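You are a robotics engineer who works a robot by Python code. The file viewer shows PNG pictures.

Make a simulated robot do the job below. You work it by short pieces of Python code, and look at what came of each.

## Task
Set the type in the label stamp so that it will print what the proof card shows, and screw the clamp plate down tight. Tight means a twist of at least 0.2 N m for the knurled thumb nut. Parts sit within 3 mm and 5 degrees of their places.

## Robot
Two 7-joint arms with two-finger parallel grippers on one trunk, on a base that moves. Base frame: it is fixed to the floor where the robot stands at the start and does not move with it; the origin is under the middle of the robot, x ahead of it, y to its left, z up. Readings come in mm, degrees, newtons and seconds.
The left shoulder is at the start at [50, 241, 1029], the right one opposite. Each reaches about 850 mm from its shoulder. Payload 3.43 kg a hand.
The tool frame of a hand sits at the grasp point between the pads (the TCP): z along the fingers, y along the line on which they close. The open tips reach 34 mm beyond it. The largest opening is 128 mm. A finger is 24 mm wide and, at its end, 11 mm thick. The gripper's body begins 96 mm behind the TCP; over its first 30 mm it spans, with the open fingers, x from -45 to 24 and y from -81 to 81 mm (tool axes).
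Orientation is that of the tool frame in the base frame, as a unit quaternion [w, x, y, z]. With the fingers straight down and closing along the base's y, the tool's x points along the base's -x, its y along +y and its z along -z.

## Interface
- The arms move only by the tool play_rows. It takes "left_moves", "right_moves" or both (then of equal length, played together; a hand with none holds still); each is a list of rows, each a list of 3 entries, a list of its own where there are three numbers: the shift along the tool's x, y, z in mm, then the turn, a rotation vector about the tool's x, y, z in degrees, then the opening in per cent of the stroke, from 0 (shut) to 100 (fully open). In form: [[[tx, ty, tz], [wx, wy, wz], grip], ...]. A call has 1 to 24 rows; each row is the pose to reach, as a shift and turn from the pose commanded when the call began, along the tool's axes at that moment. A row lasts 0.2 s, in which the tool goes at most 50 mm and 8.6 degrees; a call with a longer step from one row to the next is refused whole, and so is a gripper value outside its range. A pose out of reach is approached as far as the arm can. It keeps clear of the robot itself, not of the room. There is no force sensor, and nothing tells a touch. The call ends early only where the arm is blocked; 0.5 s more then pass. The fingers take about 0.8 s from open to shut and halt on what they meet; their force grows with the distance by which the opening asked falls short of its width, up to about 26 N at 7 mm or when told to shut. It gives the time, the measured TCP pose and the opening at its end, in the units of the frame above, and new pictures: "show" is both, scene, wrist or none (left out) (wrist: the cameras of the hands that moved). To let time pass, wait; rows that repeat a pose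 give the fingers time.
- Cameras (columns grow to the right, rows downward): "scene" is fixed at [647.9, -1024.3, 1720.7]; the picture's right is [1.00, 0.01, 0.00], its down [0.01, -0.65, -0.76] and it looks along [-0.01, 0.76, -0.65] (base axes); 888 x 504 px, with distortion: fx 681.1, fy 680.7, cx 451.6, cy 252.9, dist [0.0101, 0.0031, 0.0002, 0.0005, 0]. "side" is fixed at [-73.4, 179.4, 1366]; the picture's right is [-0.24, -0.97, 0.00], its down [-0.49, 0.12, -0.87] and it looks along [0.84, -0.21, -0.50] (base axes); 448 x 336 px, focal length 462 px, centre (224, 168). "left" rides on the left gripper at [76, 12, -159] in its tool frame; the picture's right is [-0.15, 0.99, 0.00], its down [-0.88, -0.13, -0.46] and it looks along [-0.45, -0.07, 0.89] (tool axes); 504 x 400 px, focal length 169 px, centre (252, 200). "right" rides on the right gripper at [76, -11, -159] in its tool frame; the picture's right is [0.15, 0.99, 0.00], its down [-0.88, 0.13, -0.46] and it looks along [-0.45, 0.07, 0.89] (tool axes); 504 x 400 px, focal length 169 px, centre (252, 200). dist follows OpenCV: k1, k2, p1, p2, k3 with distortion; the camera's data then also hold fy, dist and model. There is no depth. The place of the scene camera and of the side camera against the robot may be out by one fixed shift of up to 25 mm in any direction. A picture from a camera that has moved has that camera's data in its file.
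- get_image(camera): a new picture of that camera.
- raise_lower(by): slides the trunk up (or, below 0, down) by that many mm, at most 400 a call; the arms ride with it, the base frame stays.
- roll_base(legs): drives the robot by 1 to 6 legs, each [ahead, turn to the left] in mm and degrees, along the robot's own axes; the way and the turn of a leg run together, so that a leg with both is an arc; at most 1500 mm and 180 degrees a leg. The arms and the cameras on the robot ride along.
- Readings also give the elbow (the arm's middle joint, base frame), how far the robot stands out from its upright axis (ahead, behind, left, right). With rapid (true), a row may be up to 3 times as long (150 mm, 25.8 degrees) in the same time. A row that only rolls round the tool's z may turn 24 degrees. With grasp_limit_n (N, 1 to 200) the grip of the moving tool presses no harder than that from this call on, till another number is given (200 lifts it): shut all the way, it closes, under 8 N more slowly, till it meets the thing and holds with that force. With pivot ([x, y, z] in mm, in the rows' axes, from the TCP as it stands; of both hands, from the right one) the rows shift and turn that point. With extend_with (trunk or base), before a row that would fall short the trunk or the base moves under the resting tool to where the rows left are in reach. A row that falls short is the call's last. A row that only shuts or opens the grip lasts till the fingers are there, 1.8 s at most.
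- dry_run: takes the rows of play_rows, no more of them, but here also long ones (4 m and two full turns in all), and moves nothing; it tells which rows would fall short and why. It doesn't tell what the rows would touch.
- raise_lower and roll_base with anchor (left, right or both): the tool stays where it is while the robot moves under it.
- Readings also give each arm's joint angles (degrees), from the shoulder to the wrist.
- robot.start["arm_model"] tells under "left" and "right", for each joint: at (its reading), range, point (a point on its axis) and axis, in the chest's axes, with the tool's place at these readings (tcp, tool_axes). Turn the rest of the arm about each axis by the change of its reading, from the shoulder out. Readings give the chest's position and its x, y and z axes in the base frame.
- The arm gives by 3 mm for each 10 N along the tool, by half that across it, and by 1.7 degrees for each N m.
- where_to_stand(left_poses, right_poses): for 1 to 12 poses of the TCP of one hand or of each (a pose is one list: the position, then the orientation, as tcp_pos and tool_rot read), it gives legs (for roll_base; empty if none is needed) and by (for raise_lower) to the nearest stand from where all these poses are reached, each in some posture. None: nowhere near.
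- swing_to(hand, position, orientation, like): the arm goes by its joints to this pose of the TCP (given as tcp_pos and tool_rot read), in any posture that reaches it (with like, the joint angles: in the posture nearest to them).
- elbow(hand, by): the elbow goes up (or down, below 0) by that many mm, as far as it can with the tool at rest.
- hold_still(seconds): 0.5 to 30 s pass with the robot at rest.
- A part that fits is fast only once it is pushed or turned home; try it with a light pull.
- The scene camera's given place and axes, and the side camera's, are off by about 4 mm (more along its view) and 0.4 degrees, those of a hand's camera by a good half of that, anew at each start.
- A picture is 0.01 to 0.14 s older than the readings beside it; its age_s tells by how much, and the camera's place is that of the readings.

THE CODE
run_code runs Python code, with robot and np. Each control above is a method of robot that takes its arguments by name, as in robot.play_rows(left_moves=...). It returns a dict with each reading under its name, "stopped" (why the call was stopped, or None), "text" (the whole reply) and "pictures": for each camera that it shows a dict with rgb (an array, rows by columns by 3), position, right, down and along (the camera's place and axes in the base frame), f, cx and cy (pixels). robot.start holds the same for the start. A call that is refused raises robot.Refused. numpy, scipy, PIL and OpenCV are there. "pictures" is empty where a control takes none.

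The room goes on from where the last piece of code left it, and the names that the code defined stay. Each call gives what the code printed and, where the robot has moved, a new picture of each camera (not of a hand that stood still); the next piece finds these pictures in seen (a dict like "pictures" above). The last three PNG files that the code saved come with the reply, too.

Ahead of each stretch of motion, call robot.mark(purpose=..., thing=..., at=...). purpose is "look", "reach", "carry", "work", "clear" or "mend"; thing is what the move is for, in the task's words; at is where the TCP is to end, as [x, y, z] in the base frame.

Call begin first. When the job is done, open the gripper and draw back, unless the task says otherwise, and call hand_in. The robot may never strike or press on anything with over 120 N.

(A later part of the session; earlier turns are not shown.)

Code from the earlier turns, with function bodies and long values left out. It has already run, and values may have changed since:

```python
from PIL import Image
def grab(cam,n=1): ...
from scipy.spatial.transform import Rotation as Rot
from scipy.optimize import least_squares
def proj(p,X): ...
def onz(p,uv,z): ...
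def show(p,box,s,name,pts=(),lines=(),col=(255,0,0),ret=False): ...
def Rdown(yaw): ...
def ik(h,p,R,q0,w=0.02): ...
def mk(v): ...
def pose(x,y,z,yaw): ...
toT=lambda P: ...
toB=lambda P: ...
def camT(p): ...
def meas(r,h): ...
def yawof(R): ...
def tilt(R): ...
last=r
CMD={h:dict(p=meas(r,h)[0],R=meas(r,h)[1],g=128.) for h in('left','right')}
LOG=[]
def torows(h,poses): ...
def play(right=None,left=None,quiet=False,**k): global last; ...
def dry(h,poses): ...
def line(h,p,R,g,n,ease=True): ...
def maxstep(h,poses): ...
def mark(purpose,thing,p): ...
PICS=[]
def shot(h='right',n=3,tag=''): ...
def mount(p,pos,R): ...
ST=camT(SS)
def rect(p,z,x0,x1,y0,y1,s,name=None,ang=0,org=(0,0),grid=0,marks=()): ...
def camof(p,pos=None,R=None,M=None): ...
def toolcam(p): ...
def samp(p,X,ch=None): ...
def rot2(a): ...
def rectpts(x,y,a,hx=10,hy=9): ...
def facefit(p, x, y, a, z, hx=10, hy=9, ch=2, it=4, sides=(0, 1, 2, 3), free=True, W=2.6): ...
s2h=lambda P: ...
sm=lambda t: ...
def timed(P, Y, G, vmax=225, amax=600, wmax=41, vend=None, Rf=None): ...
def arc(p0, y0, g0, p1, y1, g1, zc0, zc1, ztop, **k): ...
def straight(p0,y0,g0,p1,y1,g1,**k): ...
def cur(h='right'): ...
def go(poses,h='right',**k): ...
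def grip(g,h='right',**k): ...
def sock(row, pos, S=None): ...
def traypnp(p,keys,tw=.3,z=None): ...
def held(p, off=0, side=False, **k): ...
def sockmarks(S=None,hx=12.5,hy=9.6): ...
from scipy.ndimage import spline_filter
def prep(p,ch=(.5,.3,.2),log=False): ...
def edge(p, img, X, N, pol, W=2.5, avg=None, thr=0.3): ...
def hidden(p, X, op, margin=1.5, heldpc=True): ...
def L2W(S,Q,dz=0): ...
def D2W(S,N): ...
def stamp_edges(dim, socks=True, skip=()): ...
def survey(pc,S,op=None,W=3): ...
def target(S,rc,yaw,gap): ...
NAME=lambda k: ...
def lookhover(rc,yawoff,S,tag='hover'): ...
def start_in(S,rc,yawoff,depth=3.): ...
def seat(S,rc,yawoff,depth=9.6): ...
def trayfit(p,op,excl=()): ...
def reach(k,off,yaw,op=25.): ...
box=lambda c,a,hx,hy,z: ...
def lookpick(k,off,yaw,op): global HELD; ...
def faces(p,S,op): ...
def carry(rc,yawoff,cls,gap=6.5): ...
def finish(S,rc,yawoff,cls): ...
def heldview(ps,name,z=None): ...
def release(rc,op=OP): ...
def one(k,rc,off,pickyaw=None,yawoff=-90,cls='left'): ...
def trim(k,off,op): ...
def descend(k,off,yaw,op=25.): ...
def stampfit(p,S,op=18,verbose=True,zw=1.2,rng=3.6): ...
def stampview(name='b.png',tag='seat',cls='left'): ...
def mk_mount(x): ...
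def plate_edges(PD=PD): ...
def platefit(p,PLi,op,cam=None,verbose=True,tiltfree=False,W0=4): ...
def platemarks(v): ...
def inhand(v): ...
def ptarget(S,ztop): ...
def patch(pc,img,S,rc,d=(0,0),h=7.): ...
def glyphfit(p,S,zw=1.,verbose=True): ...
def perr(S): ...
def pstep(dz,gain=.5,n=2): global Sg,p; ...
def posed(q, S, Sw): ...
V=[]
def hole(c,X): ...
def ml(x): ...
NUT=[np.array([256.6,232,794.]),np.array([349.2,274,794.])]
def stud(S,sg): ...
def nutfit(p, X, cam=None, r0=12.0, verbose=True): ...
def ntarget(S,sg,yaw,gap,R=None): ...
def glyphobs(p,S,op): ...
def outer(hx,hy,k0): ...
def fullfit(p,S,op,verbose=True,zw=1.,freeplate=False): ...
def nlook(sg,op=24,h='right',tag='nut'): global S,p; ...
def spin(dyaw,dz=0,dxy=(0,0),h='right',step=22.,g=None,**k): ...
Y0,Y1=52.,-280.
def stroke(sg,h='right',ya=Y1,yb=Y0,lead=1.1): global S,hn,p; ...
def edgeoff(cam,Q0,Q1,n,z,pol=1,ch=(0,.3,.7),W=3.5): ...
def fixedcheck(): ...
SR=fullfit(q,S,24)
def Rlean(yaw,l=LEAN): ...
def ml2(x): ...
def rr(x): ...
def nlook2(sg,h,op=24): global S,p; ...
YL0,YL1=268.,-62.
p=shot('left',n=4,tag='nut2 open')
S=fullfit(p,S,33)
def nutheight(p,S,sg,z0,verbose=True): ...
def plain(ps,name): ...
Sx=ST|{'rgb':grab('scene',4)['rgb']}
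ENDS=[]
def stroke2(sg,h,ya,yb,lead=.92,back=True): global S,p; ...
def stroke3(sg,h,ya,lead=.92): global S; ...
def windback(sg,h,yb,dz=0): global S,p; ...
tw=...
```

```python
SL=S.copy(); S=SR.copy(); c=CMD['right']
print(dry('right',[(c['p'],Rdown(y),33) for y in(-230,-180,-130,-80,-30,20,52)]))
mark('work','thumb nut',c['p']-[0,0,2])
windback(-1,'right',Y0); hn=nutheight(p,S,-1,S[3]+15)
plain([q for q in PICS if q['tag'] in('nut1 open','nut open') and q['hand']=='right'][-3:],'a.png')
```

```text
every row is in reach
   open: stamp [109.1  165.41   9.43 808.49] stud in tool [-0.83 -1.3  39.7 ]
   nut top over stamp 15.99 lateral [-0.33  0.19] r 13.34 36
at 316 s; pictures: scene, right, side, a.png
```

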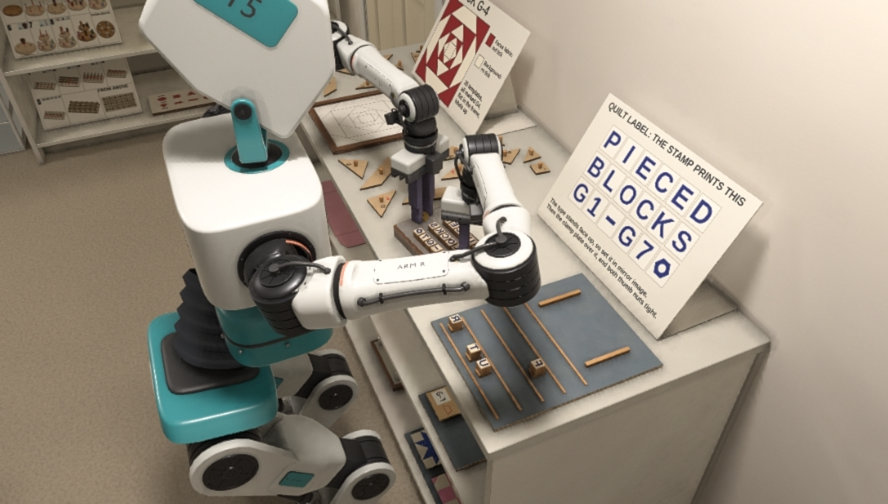

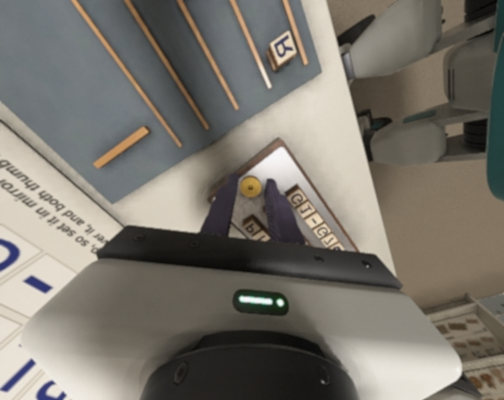

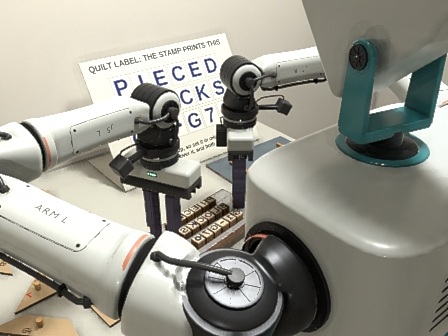

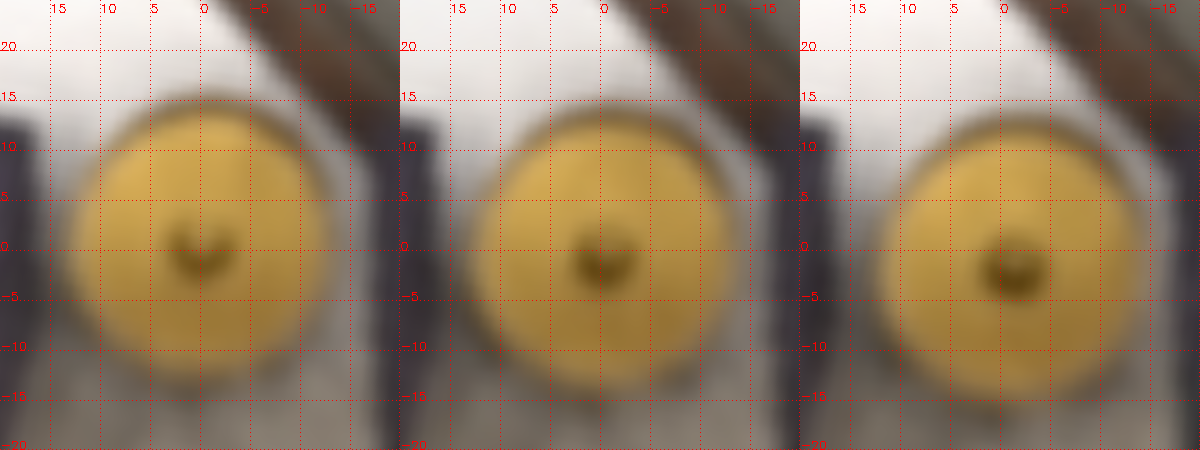

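```python
def circ(c,r,z): a=np.linspace(0,2*np.pi,60); return np.c_[c[0]+r*np.cos(a),c[1]+r*np.sin(a),np.full(60,z)]
q=[q for q in PICS if q['tag']=='nut' and q['hand']=='left'][1]; Sq=glyphfit(q,[107.6,165.7,9.8,808.5]); cq=camof(q); cs=stud(Sq,-1)
uv=proj(cq,np.r_[cs,Sq[3]+15]); print(uv); box=(int(uv[0])-35,max(0,int(uv[1])-30),int(uv[0])+40,int(uv[1])+35)
a=show(cq,box,9,None,ret=True); b=show(cq,box,9,None,ret=True,lines=[circ(cs,13,Sq[3]+15),circ(cs,3,Sq[3]+15),circ(cs,13,Sq[3]+8),circ(cs,2.4,Sq[3]+12.7),circ(cs,7,Sq[3]+2.5)])
Image.fromarray(np.hstack([np.array(a),np.array(b)])).save('a.png')
# a nut on the table, seen at a slant by the right hand camera
ims=[]
for tag,cm in V:
    if tag in('seat P','seat G1'):
        for N_ in NUT:
            uv=proj(cm,N_)
            if 25<uv[0]<480 and 25<uv[1]<230:
                box=(int(uv[0])-25,int(uv[1])-22,int(uv[0])+25,int(uv[1])+22); X=onz(cm,hole(cm,N_),794)
                ims.append(np.array(show(cm,box,10,None,ret=True,lines=[circ(X,13,794),circ(X,13,787),circ(X,13,784.3)])))
Image.fromarray(np.hstack(ims)).save('b.png')
```

```text
glyphs [107.65 165.61   9.92 808.57] 16 mad 0.08
[59.98 33.89]
at 316 s; pictures: a.png, b.png
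```

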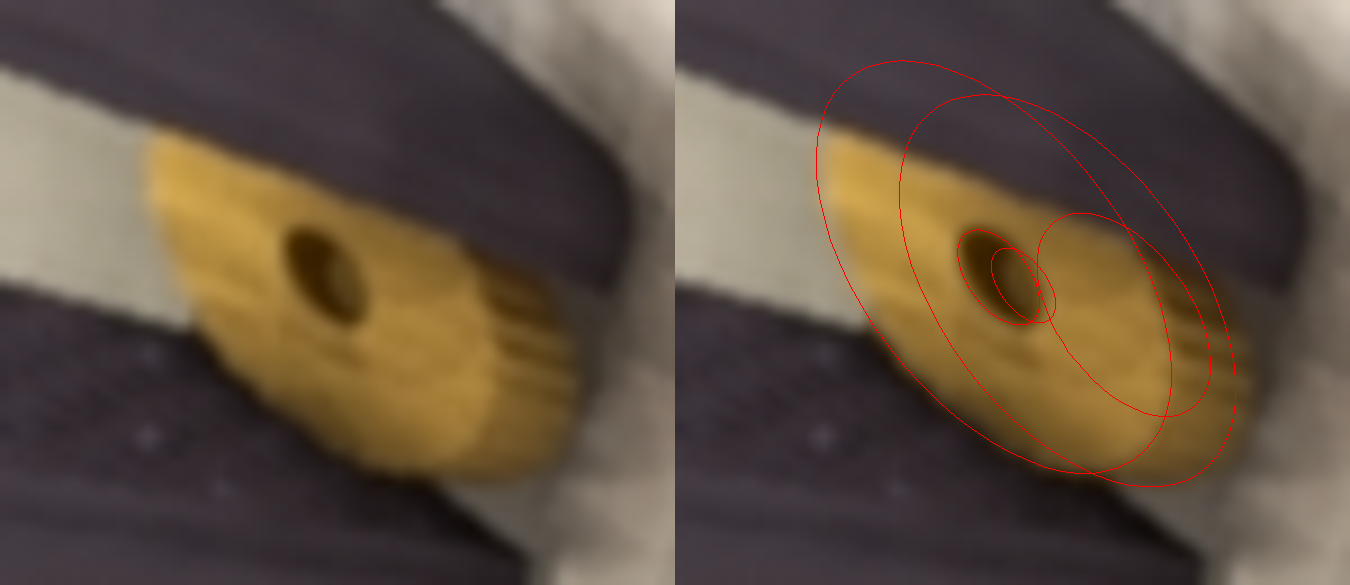

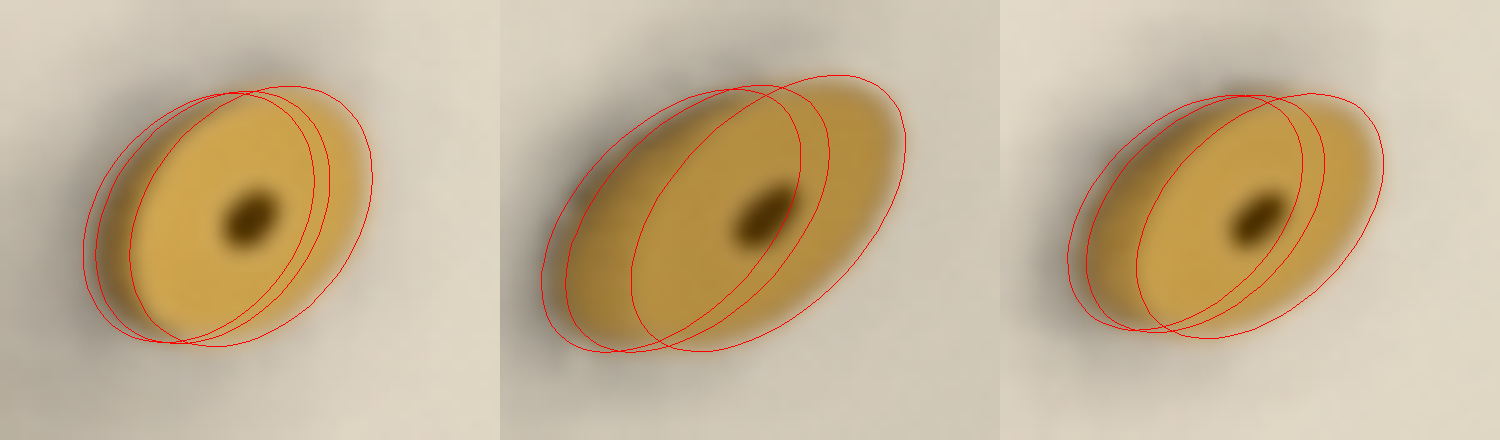

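```python
import inspect
print(cur('right'), cur('left'), S, Y0, Y1)
```

```text
(array([123.94,  66.9 , 848.19]), np.float64(52.0), 33) (array([ 90.36, 263.43, 850.06]), np.float64(-62.0), 0) [109.1  165.41   9.43 808.49] 52.0 -280.0
at 316 s; pictures: none, as the robot has not moved
```

```python
mark('work','thumb nut',CMD['right']['p'])
tw=stroke3(-1,'right',Y1,lead=.2)
print(last['text'])
```

```text
end: open 24.9 err [-0.03  2.19 -1.79] twist 0.19 stamp [108.97 165.06   8.58 809.11] tcp over stamp 38.9 other hand [-0.53  0.75  0.34]
time: 320.3
left_tcp_pos: [579.7, 142.6, 850.4]
left_tool_rot: [-0.001, 0.32, 0.948, 0.002]
left_opening: 23.2
left_joint angles: [105.0, 33.6, -96.1, 112.9, -77.7, 87.4, -163.4]
left_elbow: [385.6, 374.1, 1092.7]
right_tcp_pos: [691.9, -20.6, 846.2]
right_tool_rot: [0.0, 0.792, -0.61, -0.002]
right_opening: 24.9
right_joint angles: [130.1, 18.9, -128.8, 104.4, -54.6, 62.5, 163.1]
right_elbow: [666.3, -292.0, 1211.5]
right joints allow a turn about the tool's z of: [20.0, -340.0]
trunk travel left (down, up): [-200.0, 201.0]
robot x, y, heading: [267.2, -114.8, 24.9]
stands out: [491.0, 280.0, 455.0, 393.0]
chest position: [269.7, -116.1, 1028.7]
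chest axes: [[0.9092, 0.4164, 0.0], [-0.4164, 0.9092, 0.0], [0.0, 0.0, 1.0]]
at 320 s; pictures: scene, right, side
```

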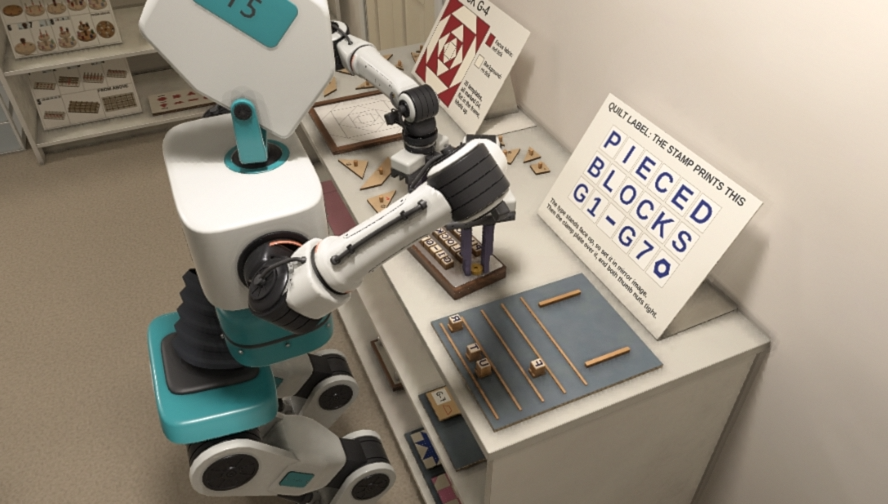

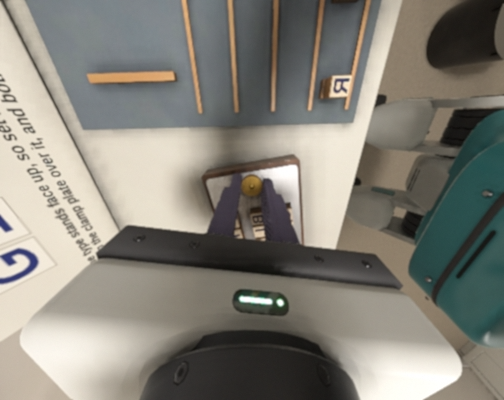

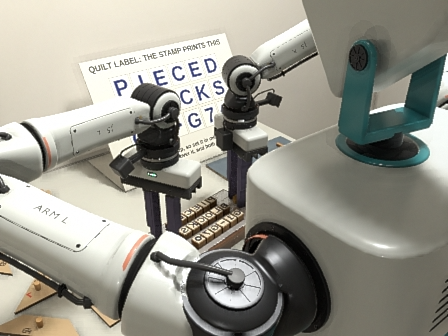

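```python
for h,c,p_,R_,q in LOG[-24:]:
    print(h, 'g',c['g'], np.round(c['p'],1), '%.0f'%yawof(c['R']), 'err', np.round(p_-c['p'],2), np.round(np.degrees(Rot.from_matrix(R_@c['R'].T).as_rotvec()),2), np.round(q))
print(len(ENDS))
```

```text
left g 33 [ 90.4 264.1 854.7] -41 err [-0.19  0.56  0.94] [-0.06 -0.1   0.07] [ 112.   33. -103.  113.  -73.   82. -144.]
left g 33 [ 90.4 264.1 854.7] -92 err [-0.31  0.07 -1.86] [-0.29 -0.18  0.4 ] [ 138.   20. -134.  113.  -51.   58.  152.]
left g 0 [ 90.4 264.1 854.7] -92 err [-0.31 -1.14 -0.36] [-0.06  0.1   0.08] [ 138.   20. -134.  113.  -51.   58.  151.]
left g 0 [ 90.4 264.1 853.7] -62 err [ 0.48 -2.05  0.26] [-0.4  -0.26 -0.05] [ 105.   34.  -96.  113.  -77.   87. -164.]
left g 33 [ 90.4 264.1 853.7] -62 err [-0.42 -0.65  0.26] [-0.    0.16 -0.16] [ 105.   34.  -96.  113.  -77.   87. -164.]
left g 33 [ 90.3 264.1 853.7] -92 err [-0.61 -1.04  0.16] [-0.13 -0.22  0.24] [ 136.   21. -132.  113.  -53.   59.  153.]
left g 0 [ 90.3 264.1 853.7] -92 err [-0.3  -1.07  0.26] [-0.13 -0.22  0.24] [ 136.   21. -132.  113.  -53.   59.  153.]
left g 0 [ 90.3 264.1 852.8] -62 err [-0.39 -1.03 -0.82] [-0.16 -0.   -0.05] [ 106.   34.  -96.  113.  -77.   87. -164.]
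left g 33 [ 90.3 264.1 852.8] -62 err [-0.05 -0.3  -1.12] [-0.24 -0.25  0.1 ] [ 106.   34.  -96.  114.  -77.   87. -164.]
left g 33 [ 90.3 263.9 852.8] -92 err [ 0.04 -0.18 -0.12] [-0.1  -0.06  0.24] [ 136.   22. -132.  113.  -54.   60.  154.]
left g 0 [ 90.3 263.9 852.8] -92 err [ 0.31 -0.08 -0.02] [-0.06  0.1   0.24] [ 136.   22. -132.  113.  -54.   60.  154.]
left g 0 [ 90.3 263.9 851.9] -62 err [-0.43 -0.74  1.1 ] [-0.32 -0.17  0.06] [ 105.   34.  -96.  113.  -78.   87. -164.]
left g 33 [ 90.3 263.9 851.9] -62 err [-0.52 -0.69  1.2 ] [-0.24 -0.25  0.06] [ 105.   34.  -96.  113.  -78.   87. -164.]
left g 33 [ 90.3 263.7 851.9] -92 err [-0.25 -0.19  0.7 ] [-0.2  -0.12  0.24] [ 136.   22. -132.  113.  -54.   59.  154.]
left g 0 [ 90.3 263.7 851.9] -92 err [-0.42 -0.33  0.9 ] [-0.2  -0.12  0.24] [ 136.   22. -132.  113.  -54.   59.  154.]
left g 0 [ 90.3 263.7 851. ] -62 err [ 0.02  1.12 -0.88] [-0.24 -0.25 -0.05] [ 105.   34.  -96.  113.  -78.   87. -164.]
left g 33 [ 90.3 263.7 851. ] -62 err [ 0.34 -1.56 -0.98] [-0.16 -0.17 -0.16] [ 105.   34.  -96.  113.  -78.   87. -164.]
left g 33 [ 90.4 263.4 851. ] -92 err [ 0.26 -0.16 -0.48] [-0.13 -0.22  0.4 ] [ 135.   22. -131.  113.  -55.   60.  155.]
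left g 0 [ 90.4 263.4 851. ] -92 err [ 0.39 -0.11 -0.48] [-0.2  -0.12 -0.17] [ 135.   22. -130.  113.  -56.   60.  154.]
left g 0 [ 90.4 263.4 850.1] -62 err [-0.41  1.25  0.34] [ 0.25 -0.07  0.78] [ 105.   34.  -96.  113.  -78.   88. -163.]
right g 33 [123.8  67.2 848.2] 99 err [0.01 2.02 0.51] [-0.09 -0.07  0.11] [ 129.   19. -127.  104.  -56.   64.  145.]
right g 33 [123.9  66.9 848.2] 52 err [ 0.32  1.04 -1.69] [0.08 0.14 0.24] [ 103.   29.  -95.  104.  -79.   88. -158.]
right g 0 [123.9  66.9 848.2] 52 err [ 0.85  1.23 -1.49] [-0.17  0.2   0.33] [ 103.   29.  -95.  104.  -79.   88. -158.]
right g 0 [123.9  66.9 848. ] 80 err [-0.03  2.19 -1.79] [0.2  0.11 0.19] [ 130.   19. -129.  104.  -55.   62.  163.]
6
at 320 s; pictures: none, as the robot has not moved
```

```python
print([(e['hand'],np.round(e['cmd']['p'],1),round(yawof(e['cmd']['R']))) for e in ENDS])
RE=[q for q in PICS if q.get('hand')=='right' and q['tag']=='stroke end']
print(len(RE))
for q in RE:
    s=fullfit(q,S,24,verbose=False); print(np.round(q['cmd']['p'],1),round(yawof(q['cmd']['R'])),s, 'over',q['cmd']['p'][2]-s[3])
ims=[]
for q in RE[-4:]:
    a=np.clip(q['rgb'],0,255).astype(np.uint8)[150:230,205:300]; ims.append(np.array(Image.fromarray(a).resize((95*5,80*5),Image.BICUBIC)))
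Image.fromarray(np.hstack(ims)).save('ends.png')
```

```text
[('left', array([ 90.4, 264.1, 853.7]), -62), ('left', array([ 90.3, 264.1, 852.8]), -62), ('left', array([ 90.3, 263.9, 851.9]), -62), ('left', array([ 90.3, 263.7, 851. ]), -62), ('left', array([ 90.4, 263.4, 850.1]), -62), ('right', array([123.9,  66.9, 848. ]), 80)]
5
[124.8  67.1 853. ] 80 [108.48 165.54   9.42 808.49] over 44.553404020233415
[124.4  67.1 851. ] 80 [107.63 165.51   9.72 808.37] over 42.58438015143679
[124.1  67.1 850.5] 80 [107.69 165.6    9.5  808.79] over 41.73431116520999
[123.9  67.  849.9] 80 [107.95 165.59   9.23 809.2 ] over 40.71190605530353
[123.9  66.9 848. ] 80 [109.   165.04   8.57 809.18] over 38.81061916463909
at 320 s; pictures: ends.png
```

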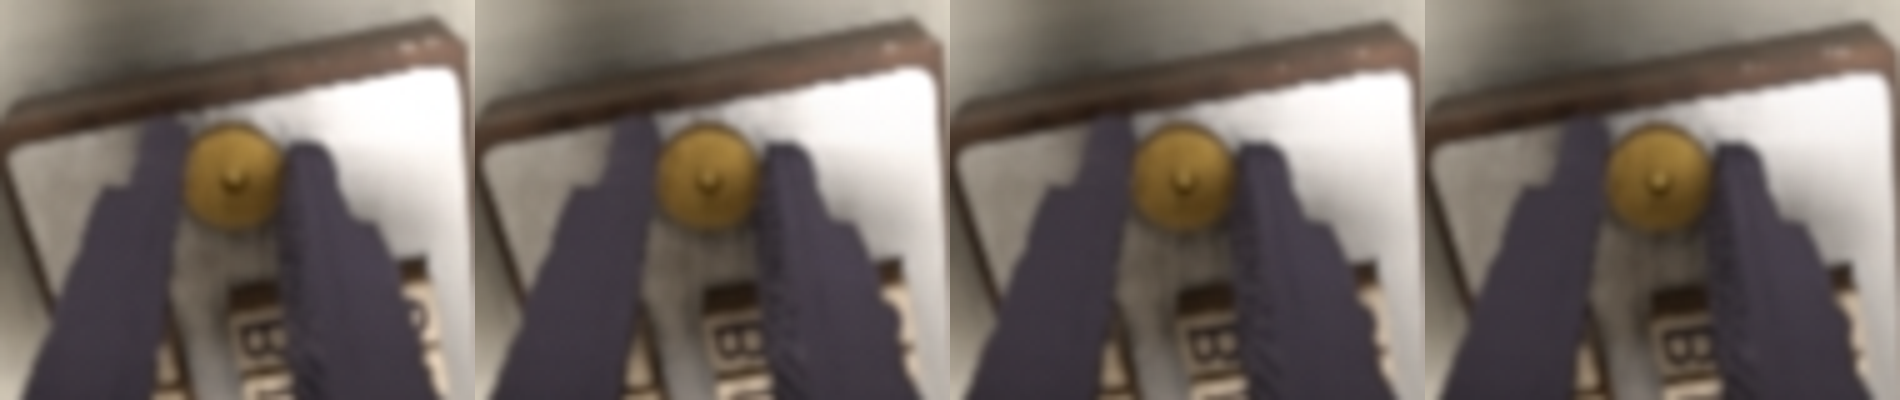

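```python
A=shot('right',8,'held'); AL=shot('left',6,'held L')
mark('clear','thumb nut',CMD['right']['p'])
r=grip(33,'right')
B=shot('right',8,'released'); BL=shot('left',6,'released L')
print('held',fullfit(A,S,24,verbose=False)); print('free',fullfit(B,S,33,verbose=False))
print('L held',fullfit(AL,SL,24,verbose=False)); print('L free',fullfit(BL,SL,24,verbose=False))
import cv2
def flowrot(A,B,box,z=784.3):
    a=cv2.cvtColor(np.clip(A['rgb'],0,255).astype(np.uint8),cv2.COLOR_RGB2GRAY); b=cv2.cvtColor(np.clip(B['rgb'],0,255).astype(np.uint8),cv2.COLOR_RGB2GRAY)
    m=np.zeros_like(a); m[box[1]:box[3],box[0]:box[2]]=255
    pts=cv2.goodFeaturesToTrack(a,200,.03,6,mask=m); q,st,e=cv2.calcOpticalFlowPyrLK(a,b,pts,None,winSize=(15,15),maxLevel=2)
    pc=camof(A); pts=pts[st[:,0]==1,0]; q=q[st[:,0]==1,0]
    def ray(uv):
        d=pc['along']+np.outer((uv[:,0]-pc['cx'])/pc['f'],pc['right'])+np.outer((uv[:,1]-pc['cy'])/pc['f'],pc['down']); return d
    X=onz(pc,pts,z); c=A['cmd']['p']
    def res(v):
        Rm=Rot.from_rotvec(np.radians(v[:3])).as_matrix(); p2=camof(A,c+v[3:],Rm@A['cmd']['R'])
        return np.r_[(proj(p2,X)-q).ravel(),v[3:]*.3]
    s=least_squares(res,np.zeros(6),loss='soft_l1',f_scale=.2); print('n',len(X),'rot',s.x[:3],'shift',s.x[3:],'mad',np.median(np.abs(s.fun))); return s.x
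flowrot(A,B,(0,0,400,130))
flowrot(A,B,(0,0,504,230))
```

```text
t321.1 right cmd [123.94  66.9  847.99] 80.0 err [0.12 0.36 0.21] [0.2  0.11 0.1 ] open 32.5 q [ 130   19 -129  104  -54   63  163]
held [109.   165.03   8.57 809.2 ]
free [106.96 165.03   9.01 807.29]
L held [106.35 163.76   9.04 809.98]
L free [106.48 163.73   9.12 810.03]
n 37 rot [-0.2  -0.06 -0.35] shift [ 1.19 -0.05  0.98] mad 0.07330775625894148
n 129 rot [ 0.06 -0.04 -0.36] shift [ 1.24 -0.34  1.42] mad 0.08922348682852999
at 321 s; pictures: scene, right, side
```

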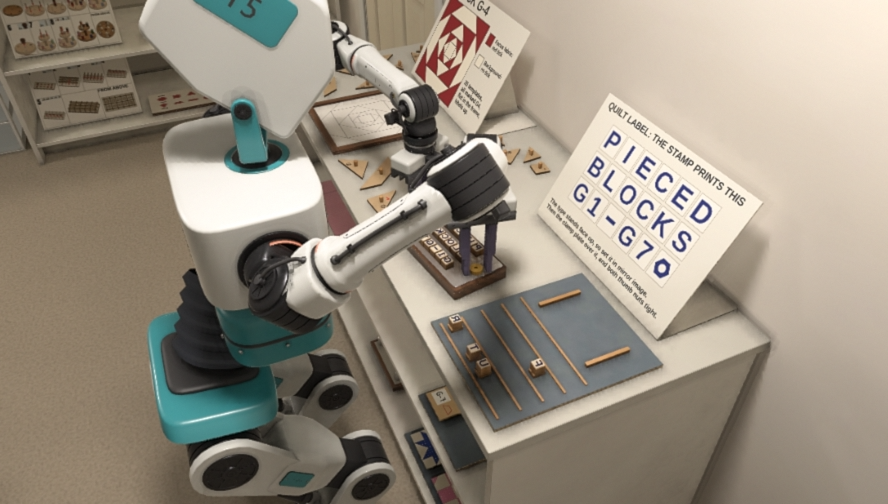

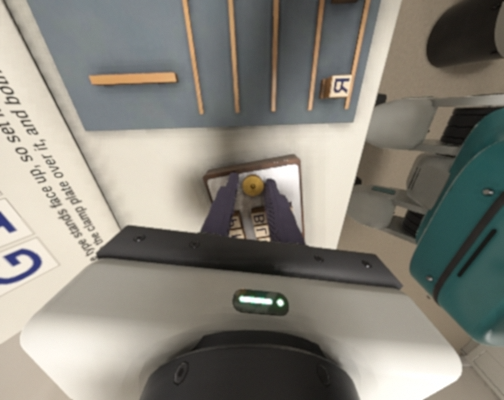

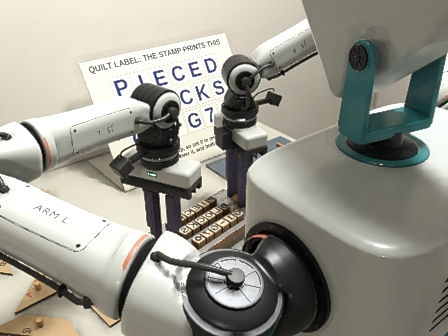

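```python
S=np.array([108.,165.1,9.1,808.5])
mark('work','thumb nut',CMD['right']['p'])
spin(Y0-cur('right')[1],.3,(-.3,-.3),h='right',quiet=True)
p=shot('right',4,'nut open'); S=fullfit(p,S,33,verbose=False); c=CMD['right']
t=c['R'].T@(np.r_[stud(S,-1),S[3]]-c['p']); print('open: stamp',S,'stud in tool',t); assert np.abs(t[:2]).max()<2.5
nutheight(p,S,-1,S[3]+14)
tw=stroke3(-1,'right',Y1,lead=.6)
A2=ENDS[-1]
flowrot(B,A2,(0,0,400,130)); flowrot(B,A2,(0,0,504,230))
```

```text
open: stamp [106.75 164.7    9.03 807.3 ] stud in tool [ 1.25  0.53 40.98]
   nut top over stamp 14.33 lateral [-0.48  0.26] r 14.00 37
end: open 24.7 err [ 0.18 -0.11 -0.89] twist 0.10 stamp [108.49 165.1    8.81 809.33] tcp over stamp 38.4 other hand [0.79 0.04 0.34]
n 36 rot [0.35 0.28 0.16] shift [-1.2  -0.83 -0.64] mad 0.10127467023474424
n 132 rot [-0.24  0.2   0.18] shift [-1.4  -0.22 -1.82] mad 0.12389316735479383
at 329 s; pictures: scene, right, side
```

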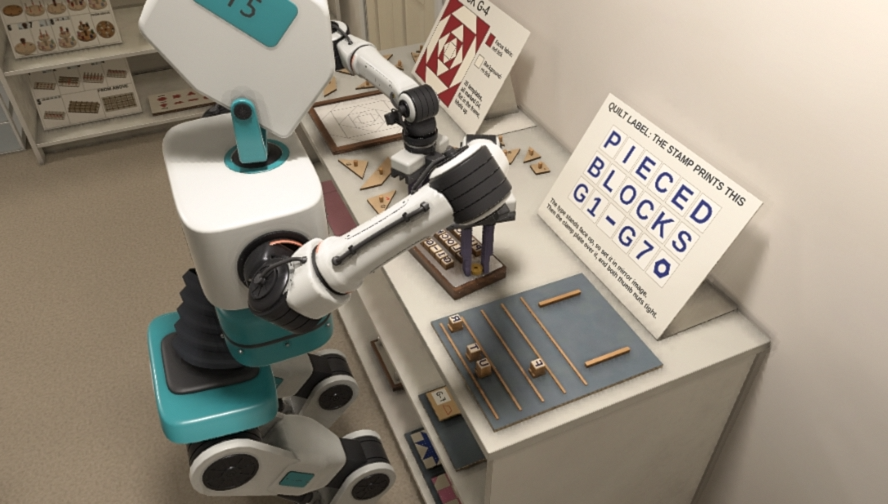

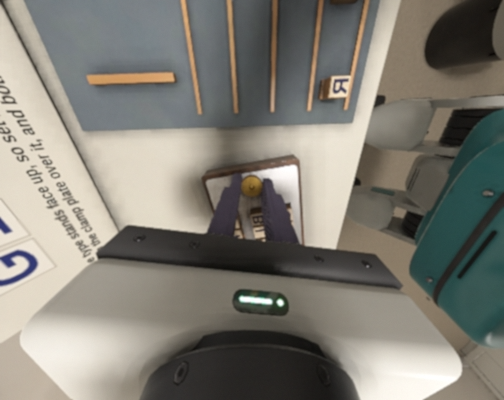

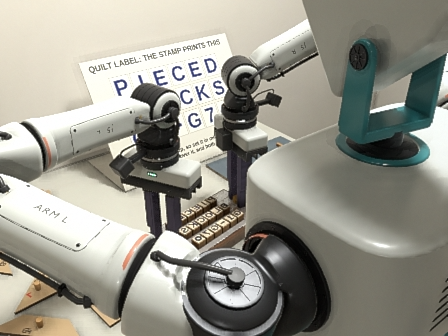

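```python
import linecache
ks=list(linecache.cache.keys()); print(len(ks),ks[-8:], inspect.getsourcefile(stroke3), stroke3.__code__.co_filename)
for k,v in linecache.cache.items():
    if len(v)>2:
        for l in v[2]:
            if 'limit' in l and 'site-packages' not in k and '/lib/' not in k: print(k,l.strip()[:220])
print([k for k in last.keys()])
```

```text
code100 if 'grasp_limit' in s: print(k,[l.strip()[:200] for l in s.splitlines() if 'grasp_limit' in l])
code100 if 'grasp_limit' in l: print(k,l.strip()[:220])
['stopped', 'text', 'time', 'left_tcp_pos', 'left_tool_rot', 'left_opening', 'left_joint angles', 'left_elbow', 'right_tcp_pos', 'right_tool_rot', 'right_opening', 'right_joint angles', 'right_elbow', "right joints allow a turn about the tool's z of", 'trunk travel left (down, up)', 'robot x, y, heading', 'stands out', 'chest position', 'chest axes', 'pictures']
at 329 s; pictures: none, as the robot has not moved
```

```python
RE=[q for q in PICS if q.get('hand')=='right' and q['tag'] in('stroke end','nut open','held','released')]
for q in RE:
    op=24 if q['cmd']['g']==0 else 33
    s=fullfit(q,S,op,verbose=False); s=fullfit(q,s,op,verbose=False)
    print(q['tag'],np.round(q['cmd']['p'],1),round(yawof(q['cmd']['R'])),s,end=' ')
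    nutheight(q,s,-1,s[3]+15)
A2=shot('right',10,'held2'); L2=shot('left',8,'held2 L')
Image.fromarray(np.clip(L2['rgb'],0,255).astype(np.uint8)).resize((1008,800),Image.BICUBIC).save('l.png')
RE=[q for q in PICS if q.get('hand')=='right' and q['tag']=='stroke end'][:-1]+[A2]
ims=[]
for q in RE:
    a=np.clip(q['rgb'],0,255).astype(np.uint8)[166:206,232:272]; ims.append(np.array(Image.fromarray(a).resize((320,320),Image.BICUBIC)))
Image.fromarray(np.hstack(ims)).save('ends.png')
```

```text
stroke end [124.8  67.1 853. ] 80 [108.46 165.56   9.43 808.42]    nut top over stamp 16.21 lateral [ 0.02 -0.  ] r 13.32 37
nut open [124.4  67.1 852.1] 52 [107.26 165.51   9.77 807.08]    nut top over stamp 18.28 lateral [-0.23  0.13] r 13.53 37
stroke end [124.4  67.1 851. ] 80 [107.61 165.54   9.73 808.29]    nut top over stamp 17.17 lateral [ 0.41 -0.01] r 12.63 36
nut open [124.1  67.1 851.5] 52 [107.48 165.41   9.58 807.56]    nut top over stamp 17.10 lateral [-0.25  0.14] r 13.52 37
stroke end [124.1  67.1 850.5] 80 [107.68 165.62   9.51 808.74]    nut top over stamp 15.32 lateral [ 0.19 -0.01] r 13.07 37
nut open [123.9  67.  850.9] 52 [107.51 165.92   9.46 806.89]    nut top over stamp 15.94 lateral [-0.13  0.08] r 13.36 37
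stroke end [123.9  67.  849.9] 80 [107.95 165.59   9.23 809.22]    nut top over stamp 14.22 lateral [ 0.11 -0.  ] r 13.06 37
nut open [123.8  67.2 849.1] 52 [107.67 165.99   9.53 807.49]    nut top over stamp 15.90 lateral [-0.22  0.12] r 13.30 37
nut open [123.9  66.9 848.2] 52 [109.1  165.4    9.42 808.51]    nut top over stamp 16.00 lateral [-0.34  0.2 ] r 13.34 36
stroke end [123.9  66.9 848. ] 80 [109.   165.04   8.56 809.19]    nut top over stamp 13.54 lateral [-0.02  0.  ] r 13.30 37
held [123.9  66.9 848. ] 80 [109.01 165.03   8.56 809.21]    nut top over stamp 13.01 lateral [-0.  0.] r 13.36 37
released [123.9  66.9 848. ] 80 [106.92 165.09   9.03 807.16]    nut top over stamp 14.09 lateral [-0.59  0.  ] r 14.19 37
nut open [123.6  66.6 848.3] 52 [106.73 164.77   9.07 807.12]    nut top over stamp 14.31 lateral [-0.48  0.26] r 13.94 37
stroke end [123.6  66.6 847.7] 80 [108.53 165.05   8.79 809.49]    nut top over stamp 13.47 lateral [-0.03  0.  ] r 13.29 37
at 329 s; pictures: l.png, ends.png
```

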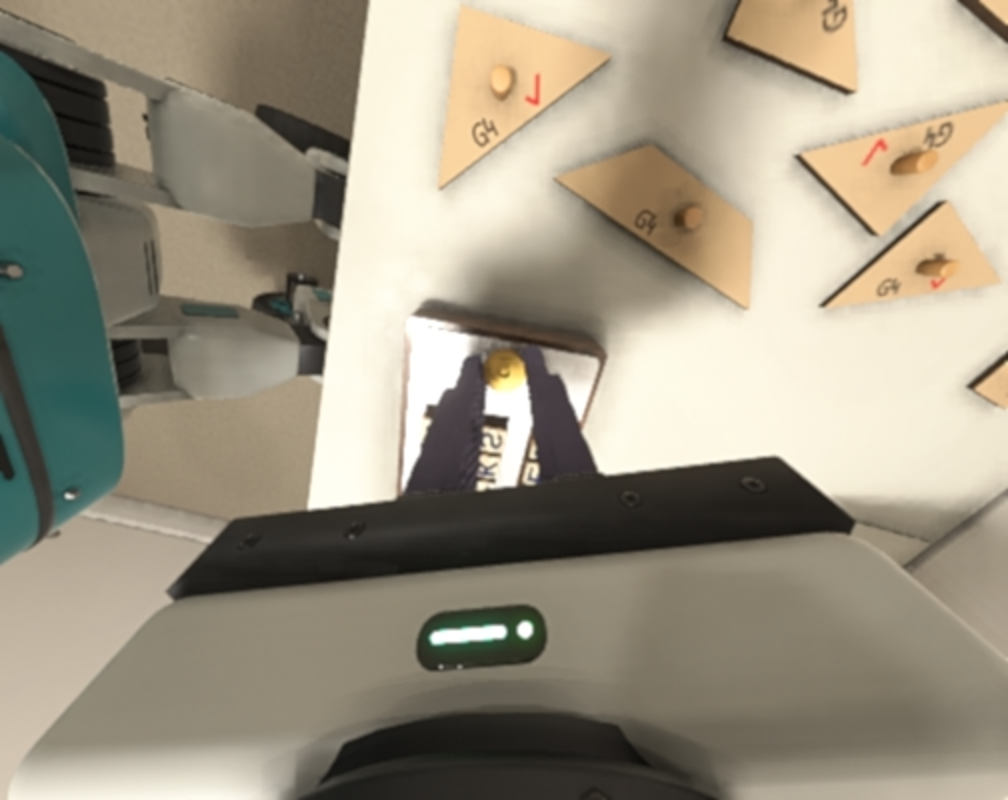

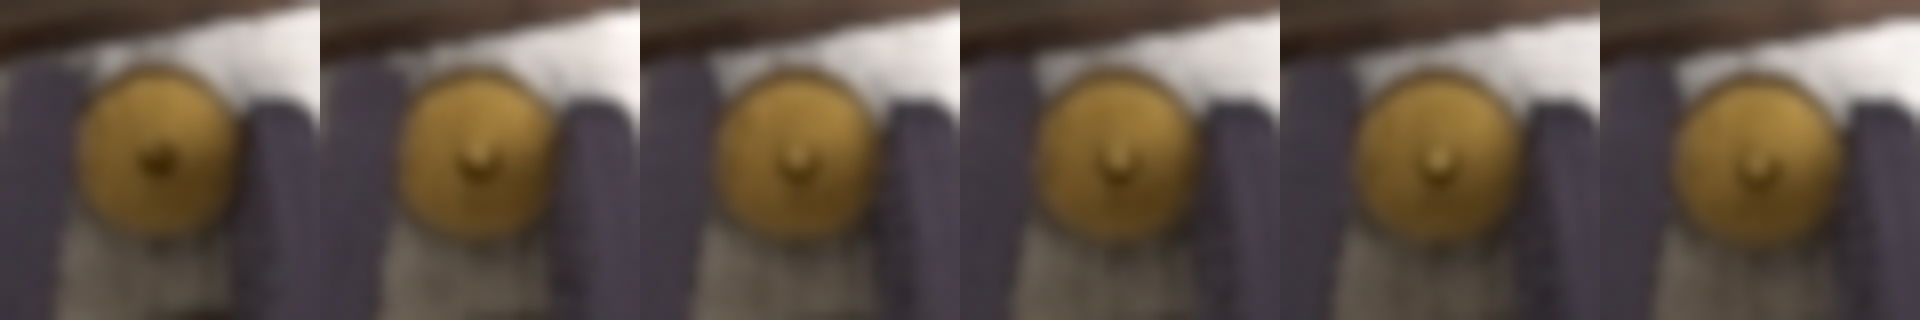

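```python
LE=[q for q in PICS if q.get('hand')=='left' and q['tag'] in('stroke end','nut open','held L','released L','held2 L')]
for q in LE:
    op=24 if q['cmd']['g']==0 else 33
    s=fullfit(q,SL,op,verbose=False); s=fullfit(q,s,op,verbose=False)
    print(q['tag'],np.round(q['cmd']['p'],1),round(yawof(q['cmd']['R'])),s,end=' ')
    try: nutheight(q,s,1,s[3]+15)
    except Exception as e: print(e)
for h in('left','right'):
    mp,mR=meas(last,h); print(h,mp-CMD[h]['p'],np.degrees(Rot.from_matrix(mR@CMD[h]['R'].T).as_rotvec()),last[h+'_opening'])
ims=[]
for q in [q for q in LE if q['tag']=='stroke end']+[L2]:
    a=np.clip(q['rgb'],0,255).astype(np.uint8)[166:206,232:272]; ims.append(np.array(Image.fromarray(a).resize((320,320),Image.BICUBIC)))
Image.fromarray(np.hstack(ims)).save('endsL.png')
for h,c,p_,R_,q in LOG[-70:-24]:
    print(h, 'g',c['g'], np.round(c['p'],1), '%.0f'%yawof(c['R']), 'err', np.round(p_-c['p'],2), np.round(np.degrees(Rot.from_matrix(R_@c['R'].T).as_rotvec()),2), np.round(q)[-1])
```

```text
stroke end [ 90.4 264.1 853.7] -62 [107.47 165.53   9.95 809.71]    nut top over stamp 13.31 lateral [0.48 0.18] r 13.05 35
nut open [ 90.3 264.1 853.7] -92 [107.69 164.92   9.45 809.33]    nut top over stamp 13.55 lateral [-1.08  0.19] r 13.64 15
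stroke end [ 90.3 264.1 852.8] -62 [107.84 165.22  10.09 809.81]    nut top over stamp 11.66 lateral [-0.07 -0.02] r 13.01 33
nut open [ 90.3 263.9 852.8] -92 [107.85 165.03   9.64 808.95]    nut top over stamp 15.31 lateral [-1.61  0.31] r 13.64 15
stroke end [ 90.3 263.9 851.9] -62 [107.8  165.    10.09 809.36]    nut top over stamp 9.86 lateral [0.43 0.16] r 13.45 35
nut open [ 90.3 263.7 851.9] -92 [106.75 164.43   9.63 809.47]    nut top over stamp 9.98 lateral [-1.31  0.26] r 13.77 16
stroke end [ 90.3 263.7 851. ] -62 [107.8  164.55  10.01 809.53]    nut top over stamp 9.65 lateral [0.68 0.25] r 13.32 37
nut open [ 90.4 263.4 851. ] -92 [107.52 164.34   9.68 808.75]    nut top over stamp 12.16 lateral [-1.19  0.23] r 13.55 18
stroke end [ 90.4 263.4 850.1] -62 [106.31 163.62   9.01 810.07]    nut top over stamp 9.11 lateral [0.59 0.22] r 13.02 35
held L [ 90.4 263.4 850.1] -62 [106.36 163.76   9.04 809.99]    nut top over stamp 9.48 lateral [0.25 0.09] r 13.01 34
released L [ 90.4 263.4 850.1] -62 [106.48 163.73   9.12 810.05]    nut top over stamp 9.32 lateral [0.34 0.12] r 13.03 34
held2 L [ 90.4 263.4 850.1] -62 [106.34 163.8    9.03 809.96]    nut top over stamp 9.07 lateral [0.33 0.12] r 13.22 35
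left [0.79 0.04 0.34] [ 0.25 -0.07  0.1 ] 23.6
right [ 0.18 -0.11 -0.89] [-0.01  0.26  0.1 ] 24.7
right g 104.0 [106.5 164.3 867. ] -81 err [ 0.01  0.32 -0.51] [ 0.09  0.07 -0.19] -21.0
right g 104 [106.8 164.4 859.4] -81 err [ 1.17  0.3  -0.41] [0.27 0.21 0.  ] -21.0
right g 104 [106.7 164.4 853.4] -81 err [ 0.28  0.14 -0.91] [0.27 0.21 0.11] -21.0
right g 104 [106.3 164.5 847.9] -81 err [ 1.67 -0.07 -1.31] [0.27 0.21 0.22] -20.0
right g 104 [106.  164.4 842.9] -81 err [ 0.57  0.75 -0.81] [ 0.18  0.14 -0.1 ] -20.0
right g 126 [106.  164.4 842.9] -81 err [ 0.48  0.79 -0.81] [ 0.18  0.14 -0.1 ] -20.0
right g 38.0 [256.6 232.  843.3] -20 err [0.37 0.64 1.5 ] [-0.21  0.09  0.1 ] -114.0
right g 38.0 [257.4 232.3 820.5] -20 err [0.52 0.29 0.2 ] [-0.15 -0.06 -0.01] -113.0
right g 0 [257.4 232.3 820.5] -20 err [0.74 0.29 0.4 ] [-0.15 -0.06 -0.01] -113.0
right g 0.0 [122.4  66.  862.1] 48 err [-1.51  0.41  0.3 ] [0.   0.   0.15] -154.0
right g 0 [124.8  66.8 858.4] 48 err [-0.82 -1.25 -0.54] [-0.09 -0.14  0.15] -154.0
right g 0 [124.8  66.8 855.2] 48 err [-0.8   0.95  1.56] [-0.11 -0.02  0.15] -154.0
right g 0 [124.8  67.1 854.2] -100 err [-0.55  0.97  2.06] [ 0.1   0.05 -0.22] -9.0
right g 0 [124.8  67.1 853.5] 108 err [-0.13 -0.76  1.66] [ 0.25  0.07 -0.14] 134.0
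right g 33 [124.8  67.1 853.5] 108 err [1.28 1.34 0.36] [0.25 0.07 0.01] 134.0
right g 33 [124.8  67.1 854.1] 52 err [0.97 1.16 0.06] [0.45 0.11 0.16] -158.0
right g 0 [124.8  67.1 854.1] 52 err [1.1  1.2  0.16] [0.33 0.08 0.16] -158.0
right g 0 [124.8  67.1 853. ] 80 err [0.15 0.32 0.56] [0.05 0.15 0.03] 160.0
right g 33 [124.8  67.1 853. ] 80 err [ 1.14 -1.34  0.96] [0.1  0.05 0.03] 160.0
right g 33 [124.4  67.1 852.1] 52 err [-0.03  0.46 -0.25] [0.2  0.17 0.08] -158.0
right g 0 [124.4  67.1 852.1] 52 err [-0.03  0.46 -0.25] [0.2  0.17 0.  ] -158.0
right g 0 [124.4  67.1 851. ] 80 err [ 0.52 -0.02 -0.45] [ 0.1   0.05 -0.22] 161.0
right g 33 [124.4  67.1 851. ] 80 err [ 0.51  0.21 -0.45] [ 0.1   0.05 -0.22] 161.0
right g 33 [124.1  67.1 851.5] 52 err [ 0.95  0.01 -1.07] [0.2  0.17 0.16] -158.0
right g 0 [124.1  67.1 851.5] 52 err [ 1.   -0.12 -1.07] [0.2  0.17 0.16] -158.0
right g 0 [124.1  67.1 850.5] 80 err [0.98 0.33 0.78] [ 0.36  0.06 -0.06] 162.0
right g 33 [124.1  67.1 850.5] 80 err [ 1.   -0.12  0.78] [ 0.05  0.15 -0.06] 162.0
right g 33 [123.9  67.  850.9] 52 err [ 0.64 -0.79  1.54] [0.2  0.17 0.33] -158.0
right g 0 [123.9  67.  850.9] 52 err [-0.59  1.09  0.64] [ 0.2   0.17 -0.25] -158.0
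right g 0 [123.9  67.  849.9] 80 err [-0.62  0.77 -1.51] [0.1  0.05 0.1 ] 162.0
right g 33 [123.9  67.  849.9] 80 err [-0.67  0.68 -1.51] [0.1  0.05 0.1 ] 162.0
right g 33 [123.8  67.2 849.1] 52 err [-0.64  0.12 -0.99] [0.2  0.17 0.08] -158.0
right g 0 [123.8  67.2 849.1] 52 err [-0.55  0.08 -0.89] [0.2  0.17 0.08] -158.0
right g 0 [123.8  67.2 848.2] 99 err [-0.29  1.61  0.11] [0.02 0.16 0.36] 144.0
left g 38.0 [346.9 274.5 843.1] -12 err [ 0.2   0.04 -0.8 ] [ 0.14 -0.    0.05] -162.0
left g 38 [349.1 273.7 821.4] -12 err [ 0.02  0.91 -0.5 ] [ 0.25 -0.04  0.05] -162.0
left g 0 [349.1 273.7 821.4] -12 err [-0.17  0.99 -0.3 ] [ 0.14 -0.    0.05] -162.0
left g 0.0 [ 87.  261.2 862.4] 60 err [ 0.85  0.53 -0.15] [ 0.21 -0.02 -0.2 ] -41.0
left g 0 [ 88.8 261.8 858.6] 60 err [ 0.42  0.38 -0.95] [ 0.1  -0.05 -0.2 ] -41.0
left g 0 [ 88.9 261.6 855.3] 60 err [ 0.34  0.59 -1.19] [ 0.21 -0.02 -0.2 ] -41.0
left g 0 [ 88.6 266.8 853.7] -52 err [-0.26 -1.36  1.21] [-0.07 -0.33 -0.05] -154.0
left g 33 [ 88.6 266.8 853.7] -52 err [-0.7  -0.16 -0.49] [ 0.08 -0.16 -0.16] -154.0
left g 33 [ 90.4 264.1 854.7] -41 err [-0.19  0.56  0.94] [-0.06 -0.1   0.07] -144.0
left g 33 [ 90.4 264.1 854.7] -92 err [-0.31  0.07 -1.86] [-0.29 -0.18  0.4 ] 152.0
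left g 0 [ 90.4 264.1 854.7] -92 err [-0.31 -1.14 -0.36] [-0.06  0.1   0.08] 151.0
left g 0 [ 90.4 264.1 853.7] -62 err [ 0.48 -2.05  0.26] [-0.4  -0.26 -0.05] -164.0
at 329 s; pictures: endsL.png
```

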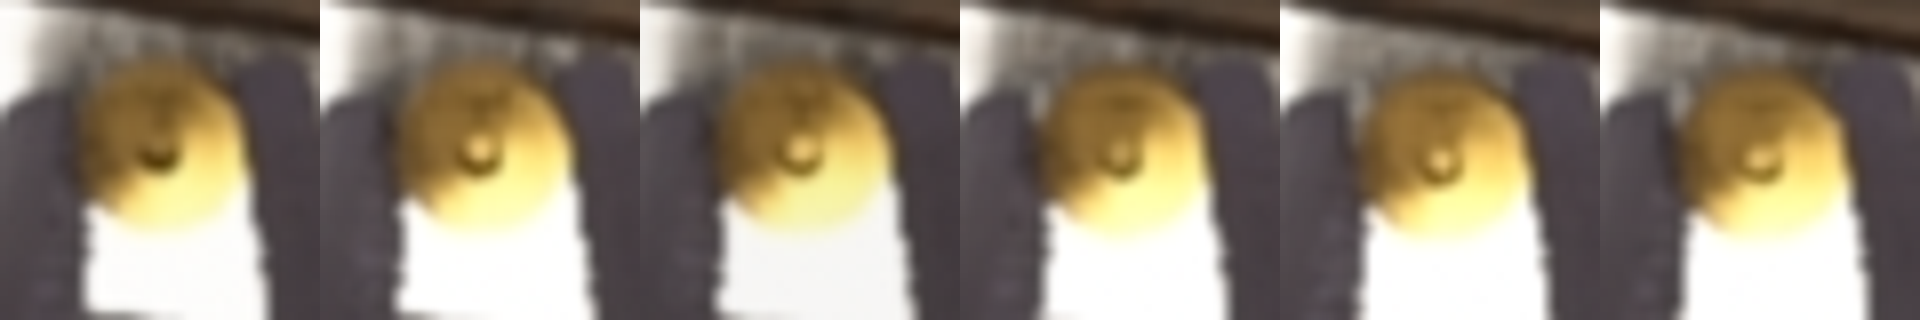

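```python
from scipy.ndimage import map_coordinates
def gap(q):
    pc=camof(q); c=q['cmd']; rgb=q['rgb'].astype(np.float32); g=rgb[...,1]
    out=[]
    for sgn in(-1,1):
        ys=np.arange(8,32,.1); prof=0
        for z in(-5,0,5,10):
            X=c['p']+(c['R']@np.c_[0*ys+12,sgn*ys,0*ys+z].T).T; uv=proj(pc,X); prof=prof+map_coordinates(g,[uv[:,1],uv[:,0]],order=3)/4
        out.append(prof)
    return ys,out
RE=[q for q in PICS if q.get('hand')=='right' and q['cmd']['g']==0 and q['cmd']['p'][2]<860 and abs(q['cmd']['p'][1]-67)<3]
ref=RE[-1]
def fshift(a,b,box):
    A_=a['rgb'].astype(np.float32); B_=b['rgb'].astype(np.float32)
    f=lambda r:((r[...,2]-r[...,1])/(r.sum(-1)+30)*300)
    fa,fb=f(A_),f(B_); yy,xx=np.mgrid[box[1]:box[3],box[0]:box[2]]
    r=least_squares(lambda v:(map_coordinates(fa,[yy,xx+v[0]],order=1)-fb[yy,xx]*v[1]-v[2]).ravel(),[0.01,1,0],diff_step=None,x_scale=1,loss='soft_l1'); return r.x[0]
for q in RE:
    print(q['tag'],np.round(q['cmd']['p'],1),round(yawof(q['cmd']['R'])),'left finger %.2f right finger %.2f'%(fshift(q,ref,(205,195,245,228)),fshift(q,ref,(258,195,300,228))))
ims=[np.array(Image.fromarray(np.clip(q['rgb'],0,255).astype(np.uint8)[160:235,205:300]).resize((95*4,75*4),Image.BICUBIC)) for q in RE[-10:]]
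while len(ims)<10: ims.append(ims[0]*0)
Image.fromarray(np.vstack([np.hstack(ims[:5]),np.hstack(ims[5:])])).save('ends.png')
```

```text
nut [124.8  66.8 858.4] 48 left finger 0.68 right finger -0.32
nut [124.8  66.8 855.2] 48 left finger 0.73 right finger -0.42
nut [124.8  67.1 854.2] -100 left finger 0.30 right finger 0.02
nut [124.8  67.1 853.5] 108 left finger 0.68 right finger -0.57
stroke end [124.8  67.1 853. ] 80 left finger 0.50 right finger -0.12
stroke end [124.4  67.1 851. ] 80 left finger 0.90 right finger -0.47
stroke end [124.1  67.1 850.5] 80 left finger 0.04 right finger 0.03
stroke end [123.9  67.  849.9] 80 left finger 0.01 right finger 0.09
right hold [123.8  67.2 848.2] 99 left finger 0.58 right finger -0.52
stroke end [123.9  66.9 848. ] 80 left finger 0.01 right finger 0.04
held [123.9  66.9 848. ] 80 left finger 0.01 right finger 0.07
stroke end [123.6  66.6 847.7] 80 left finger 0.02 right finger 0.06
held2 [123.6  66.6 847.7] 80 left finger 0.00 right finger 0.00
at 329 s; pictures: ends.png
```

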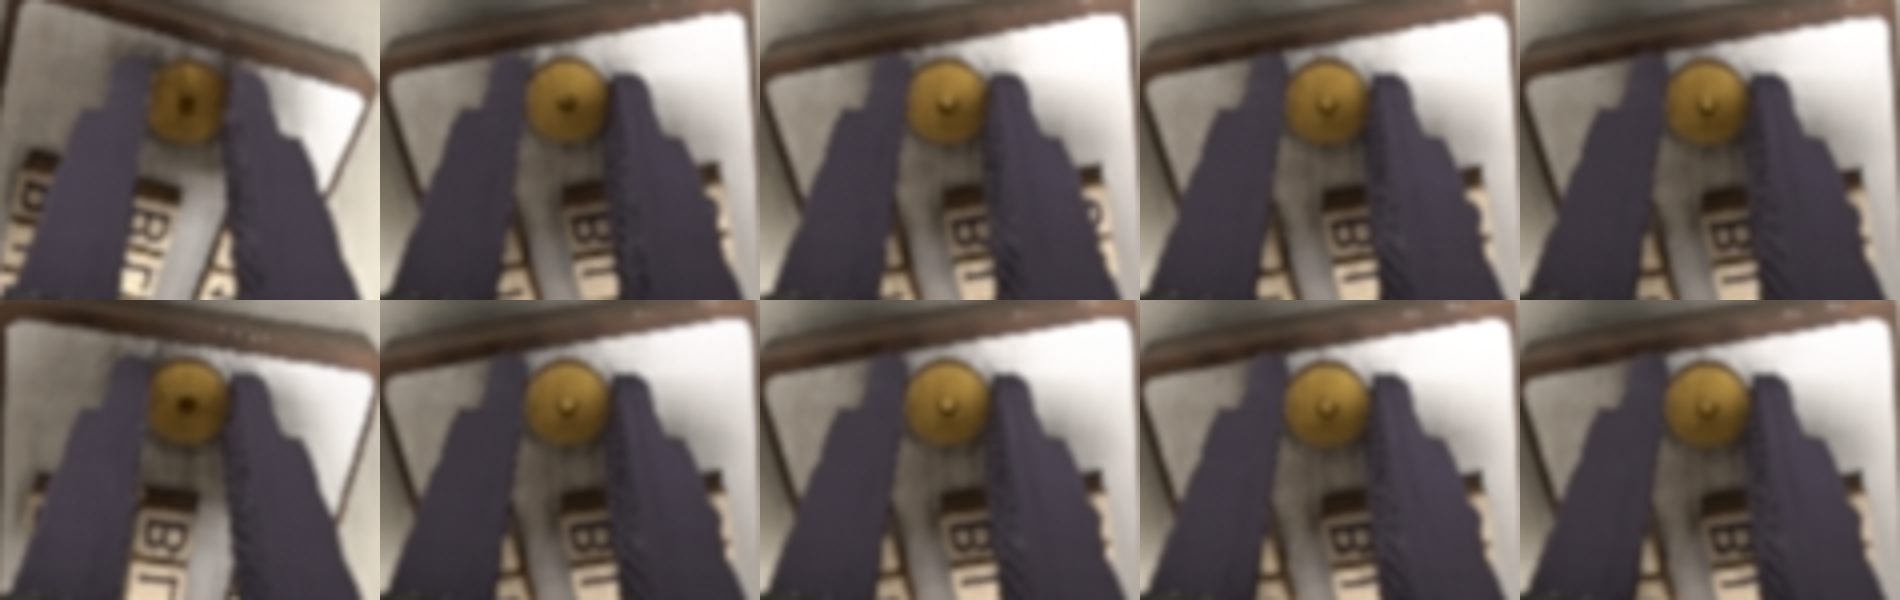

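```python
mark('work','thumb nut',CMD['right']['p'])
TST=[]
for d in(-7,-7):
    r=go([(CMD['right']['p'].copy(),Rdown(cur('right')[1]+d),0)],'right')
    q=shot('right',8,'test'); l=shot('left',5,'test L'); TST.append((q,l))
    s=fullfit(q,S,24,verbose=False); s=fullfit(q,s,24,verbose=False)
    print('stamp',s,'left cam',fullfit(l,SL,24,verbose=False),'fingers %.2f %.2f'%(fshift(q,ref,(205,195,245,228)),fshift(q,ref,(258,195,300,228))))
    print(r["right joints allow a turn about the tool's z of"])
```

```text
t330.0 right cmd [123.64  66.6  847.69] 73.0 err [-1.31  1.45 -0.49] [-0.04  0.36  0.27] open 24.9 q [ 130   18 -129  104  -54   63  170]
stamp [108.7  164.64   8.58 809.39] left cam [106.35 163.8    9.04 809.97] fingers 0.05 0.02
[20.0, -350.0]
t330.6 right cmd [123.64  66.6  847.69] 66.0 err [-1.25  1.09 -0.39] [ 0.03  0.25 -0.11] open 24.8 q [ 135   14 -136  104  -47   58  172]
stamp [107.52 164.64   9.19 808.46] left cam [106.3  163.84   9.02 809.99] fingers 0.08 -0.14
[10.0, -360.0]
at 331 s; pictures: scene, right, side
```

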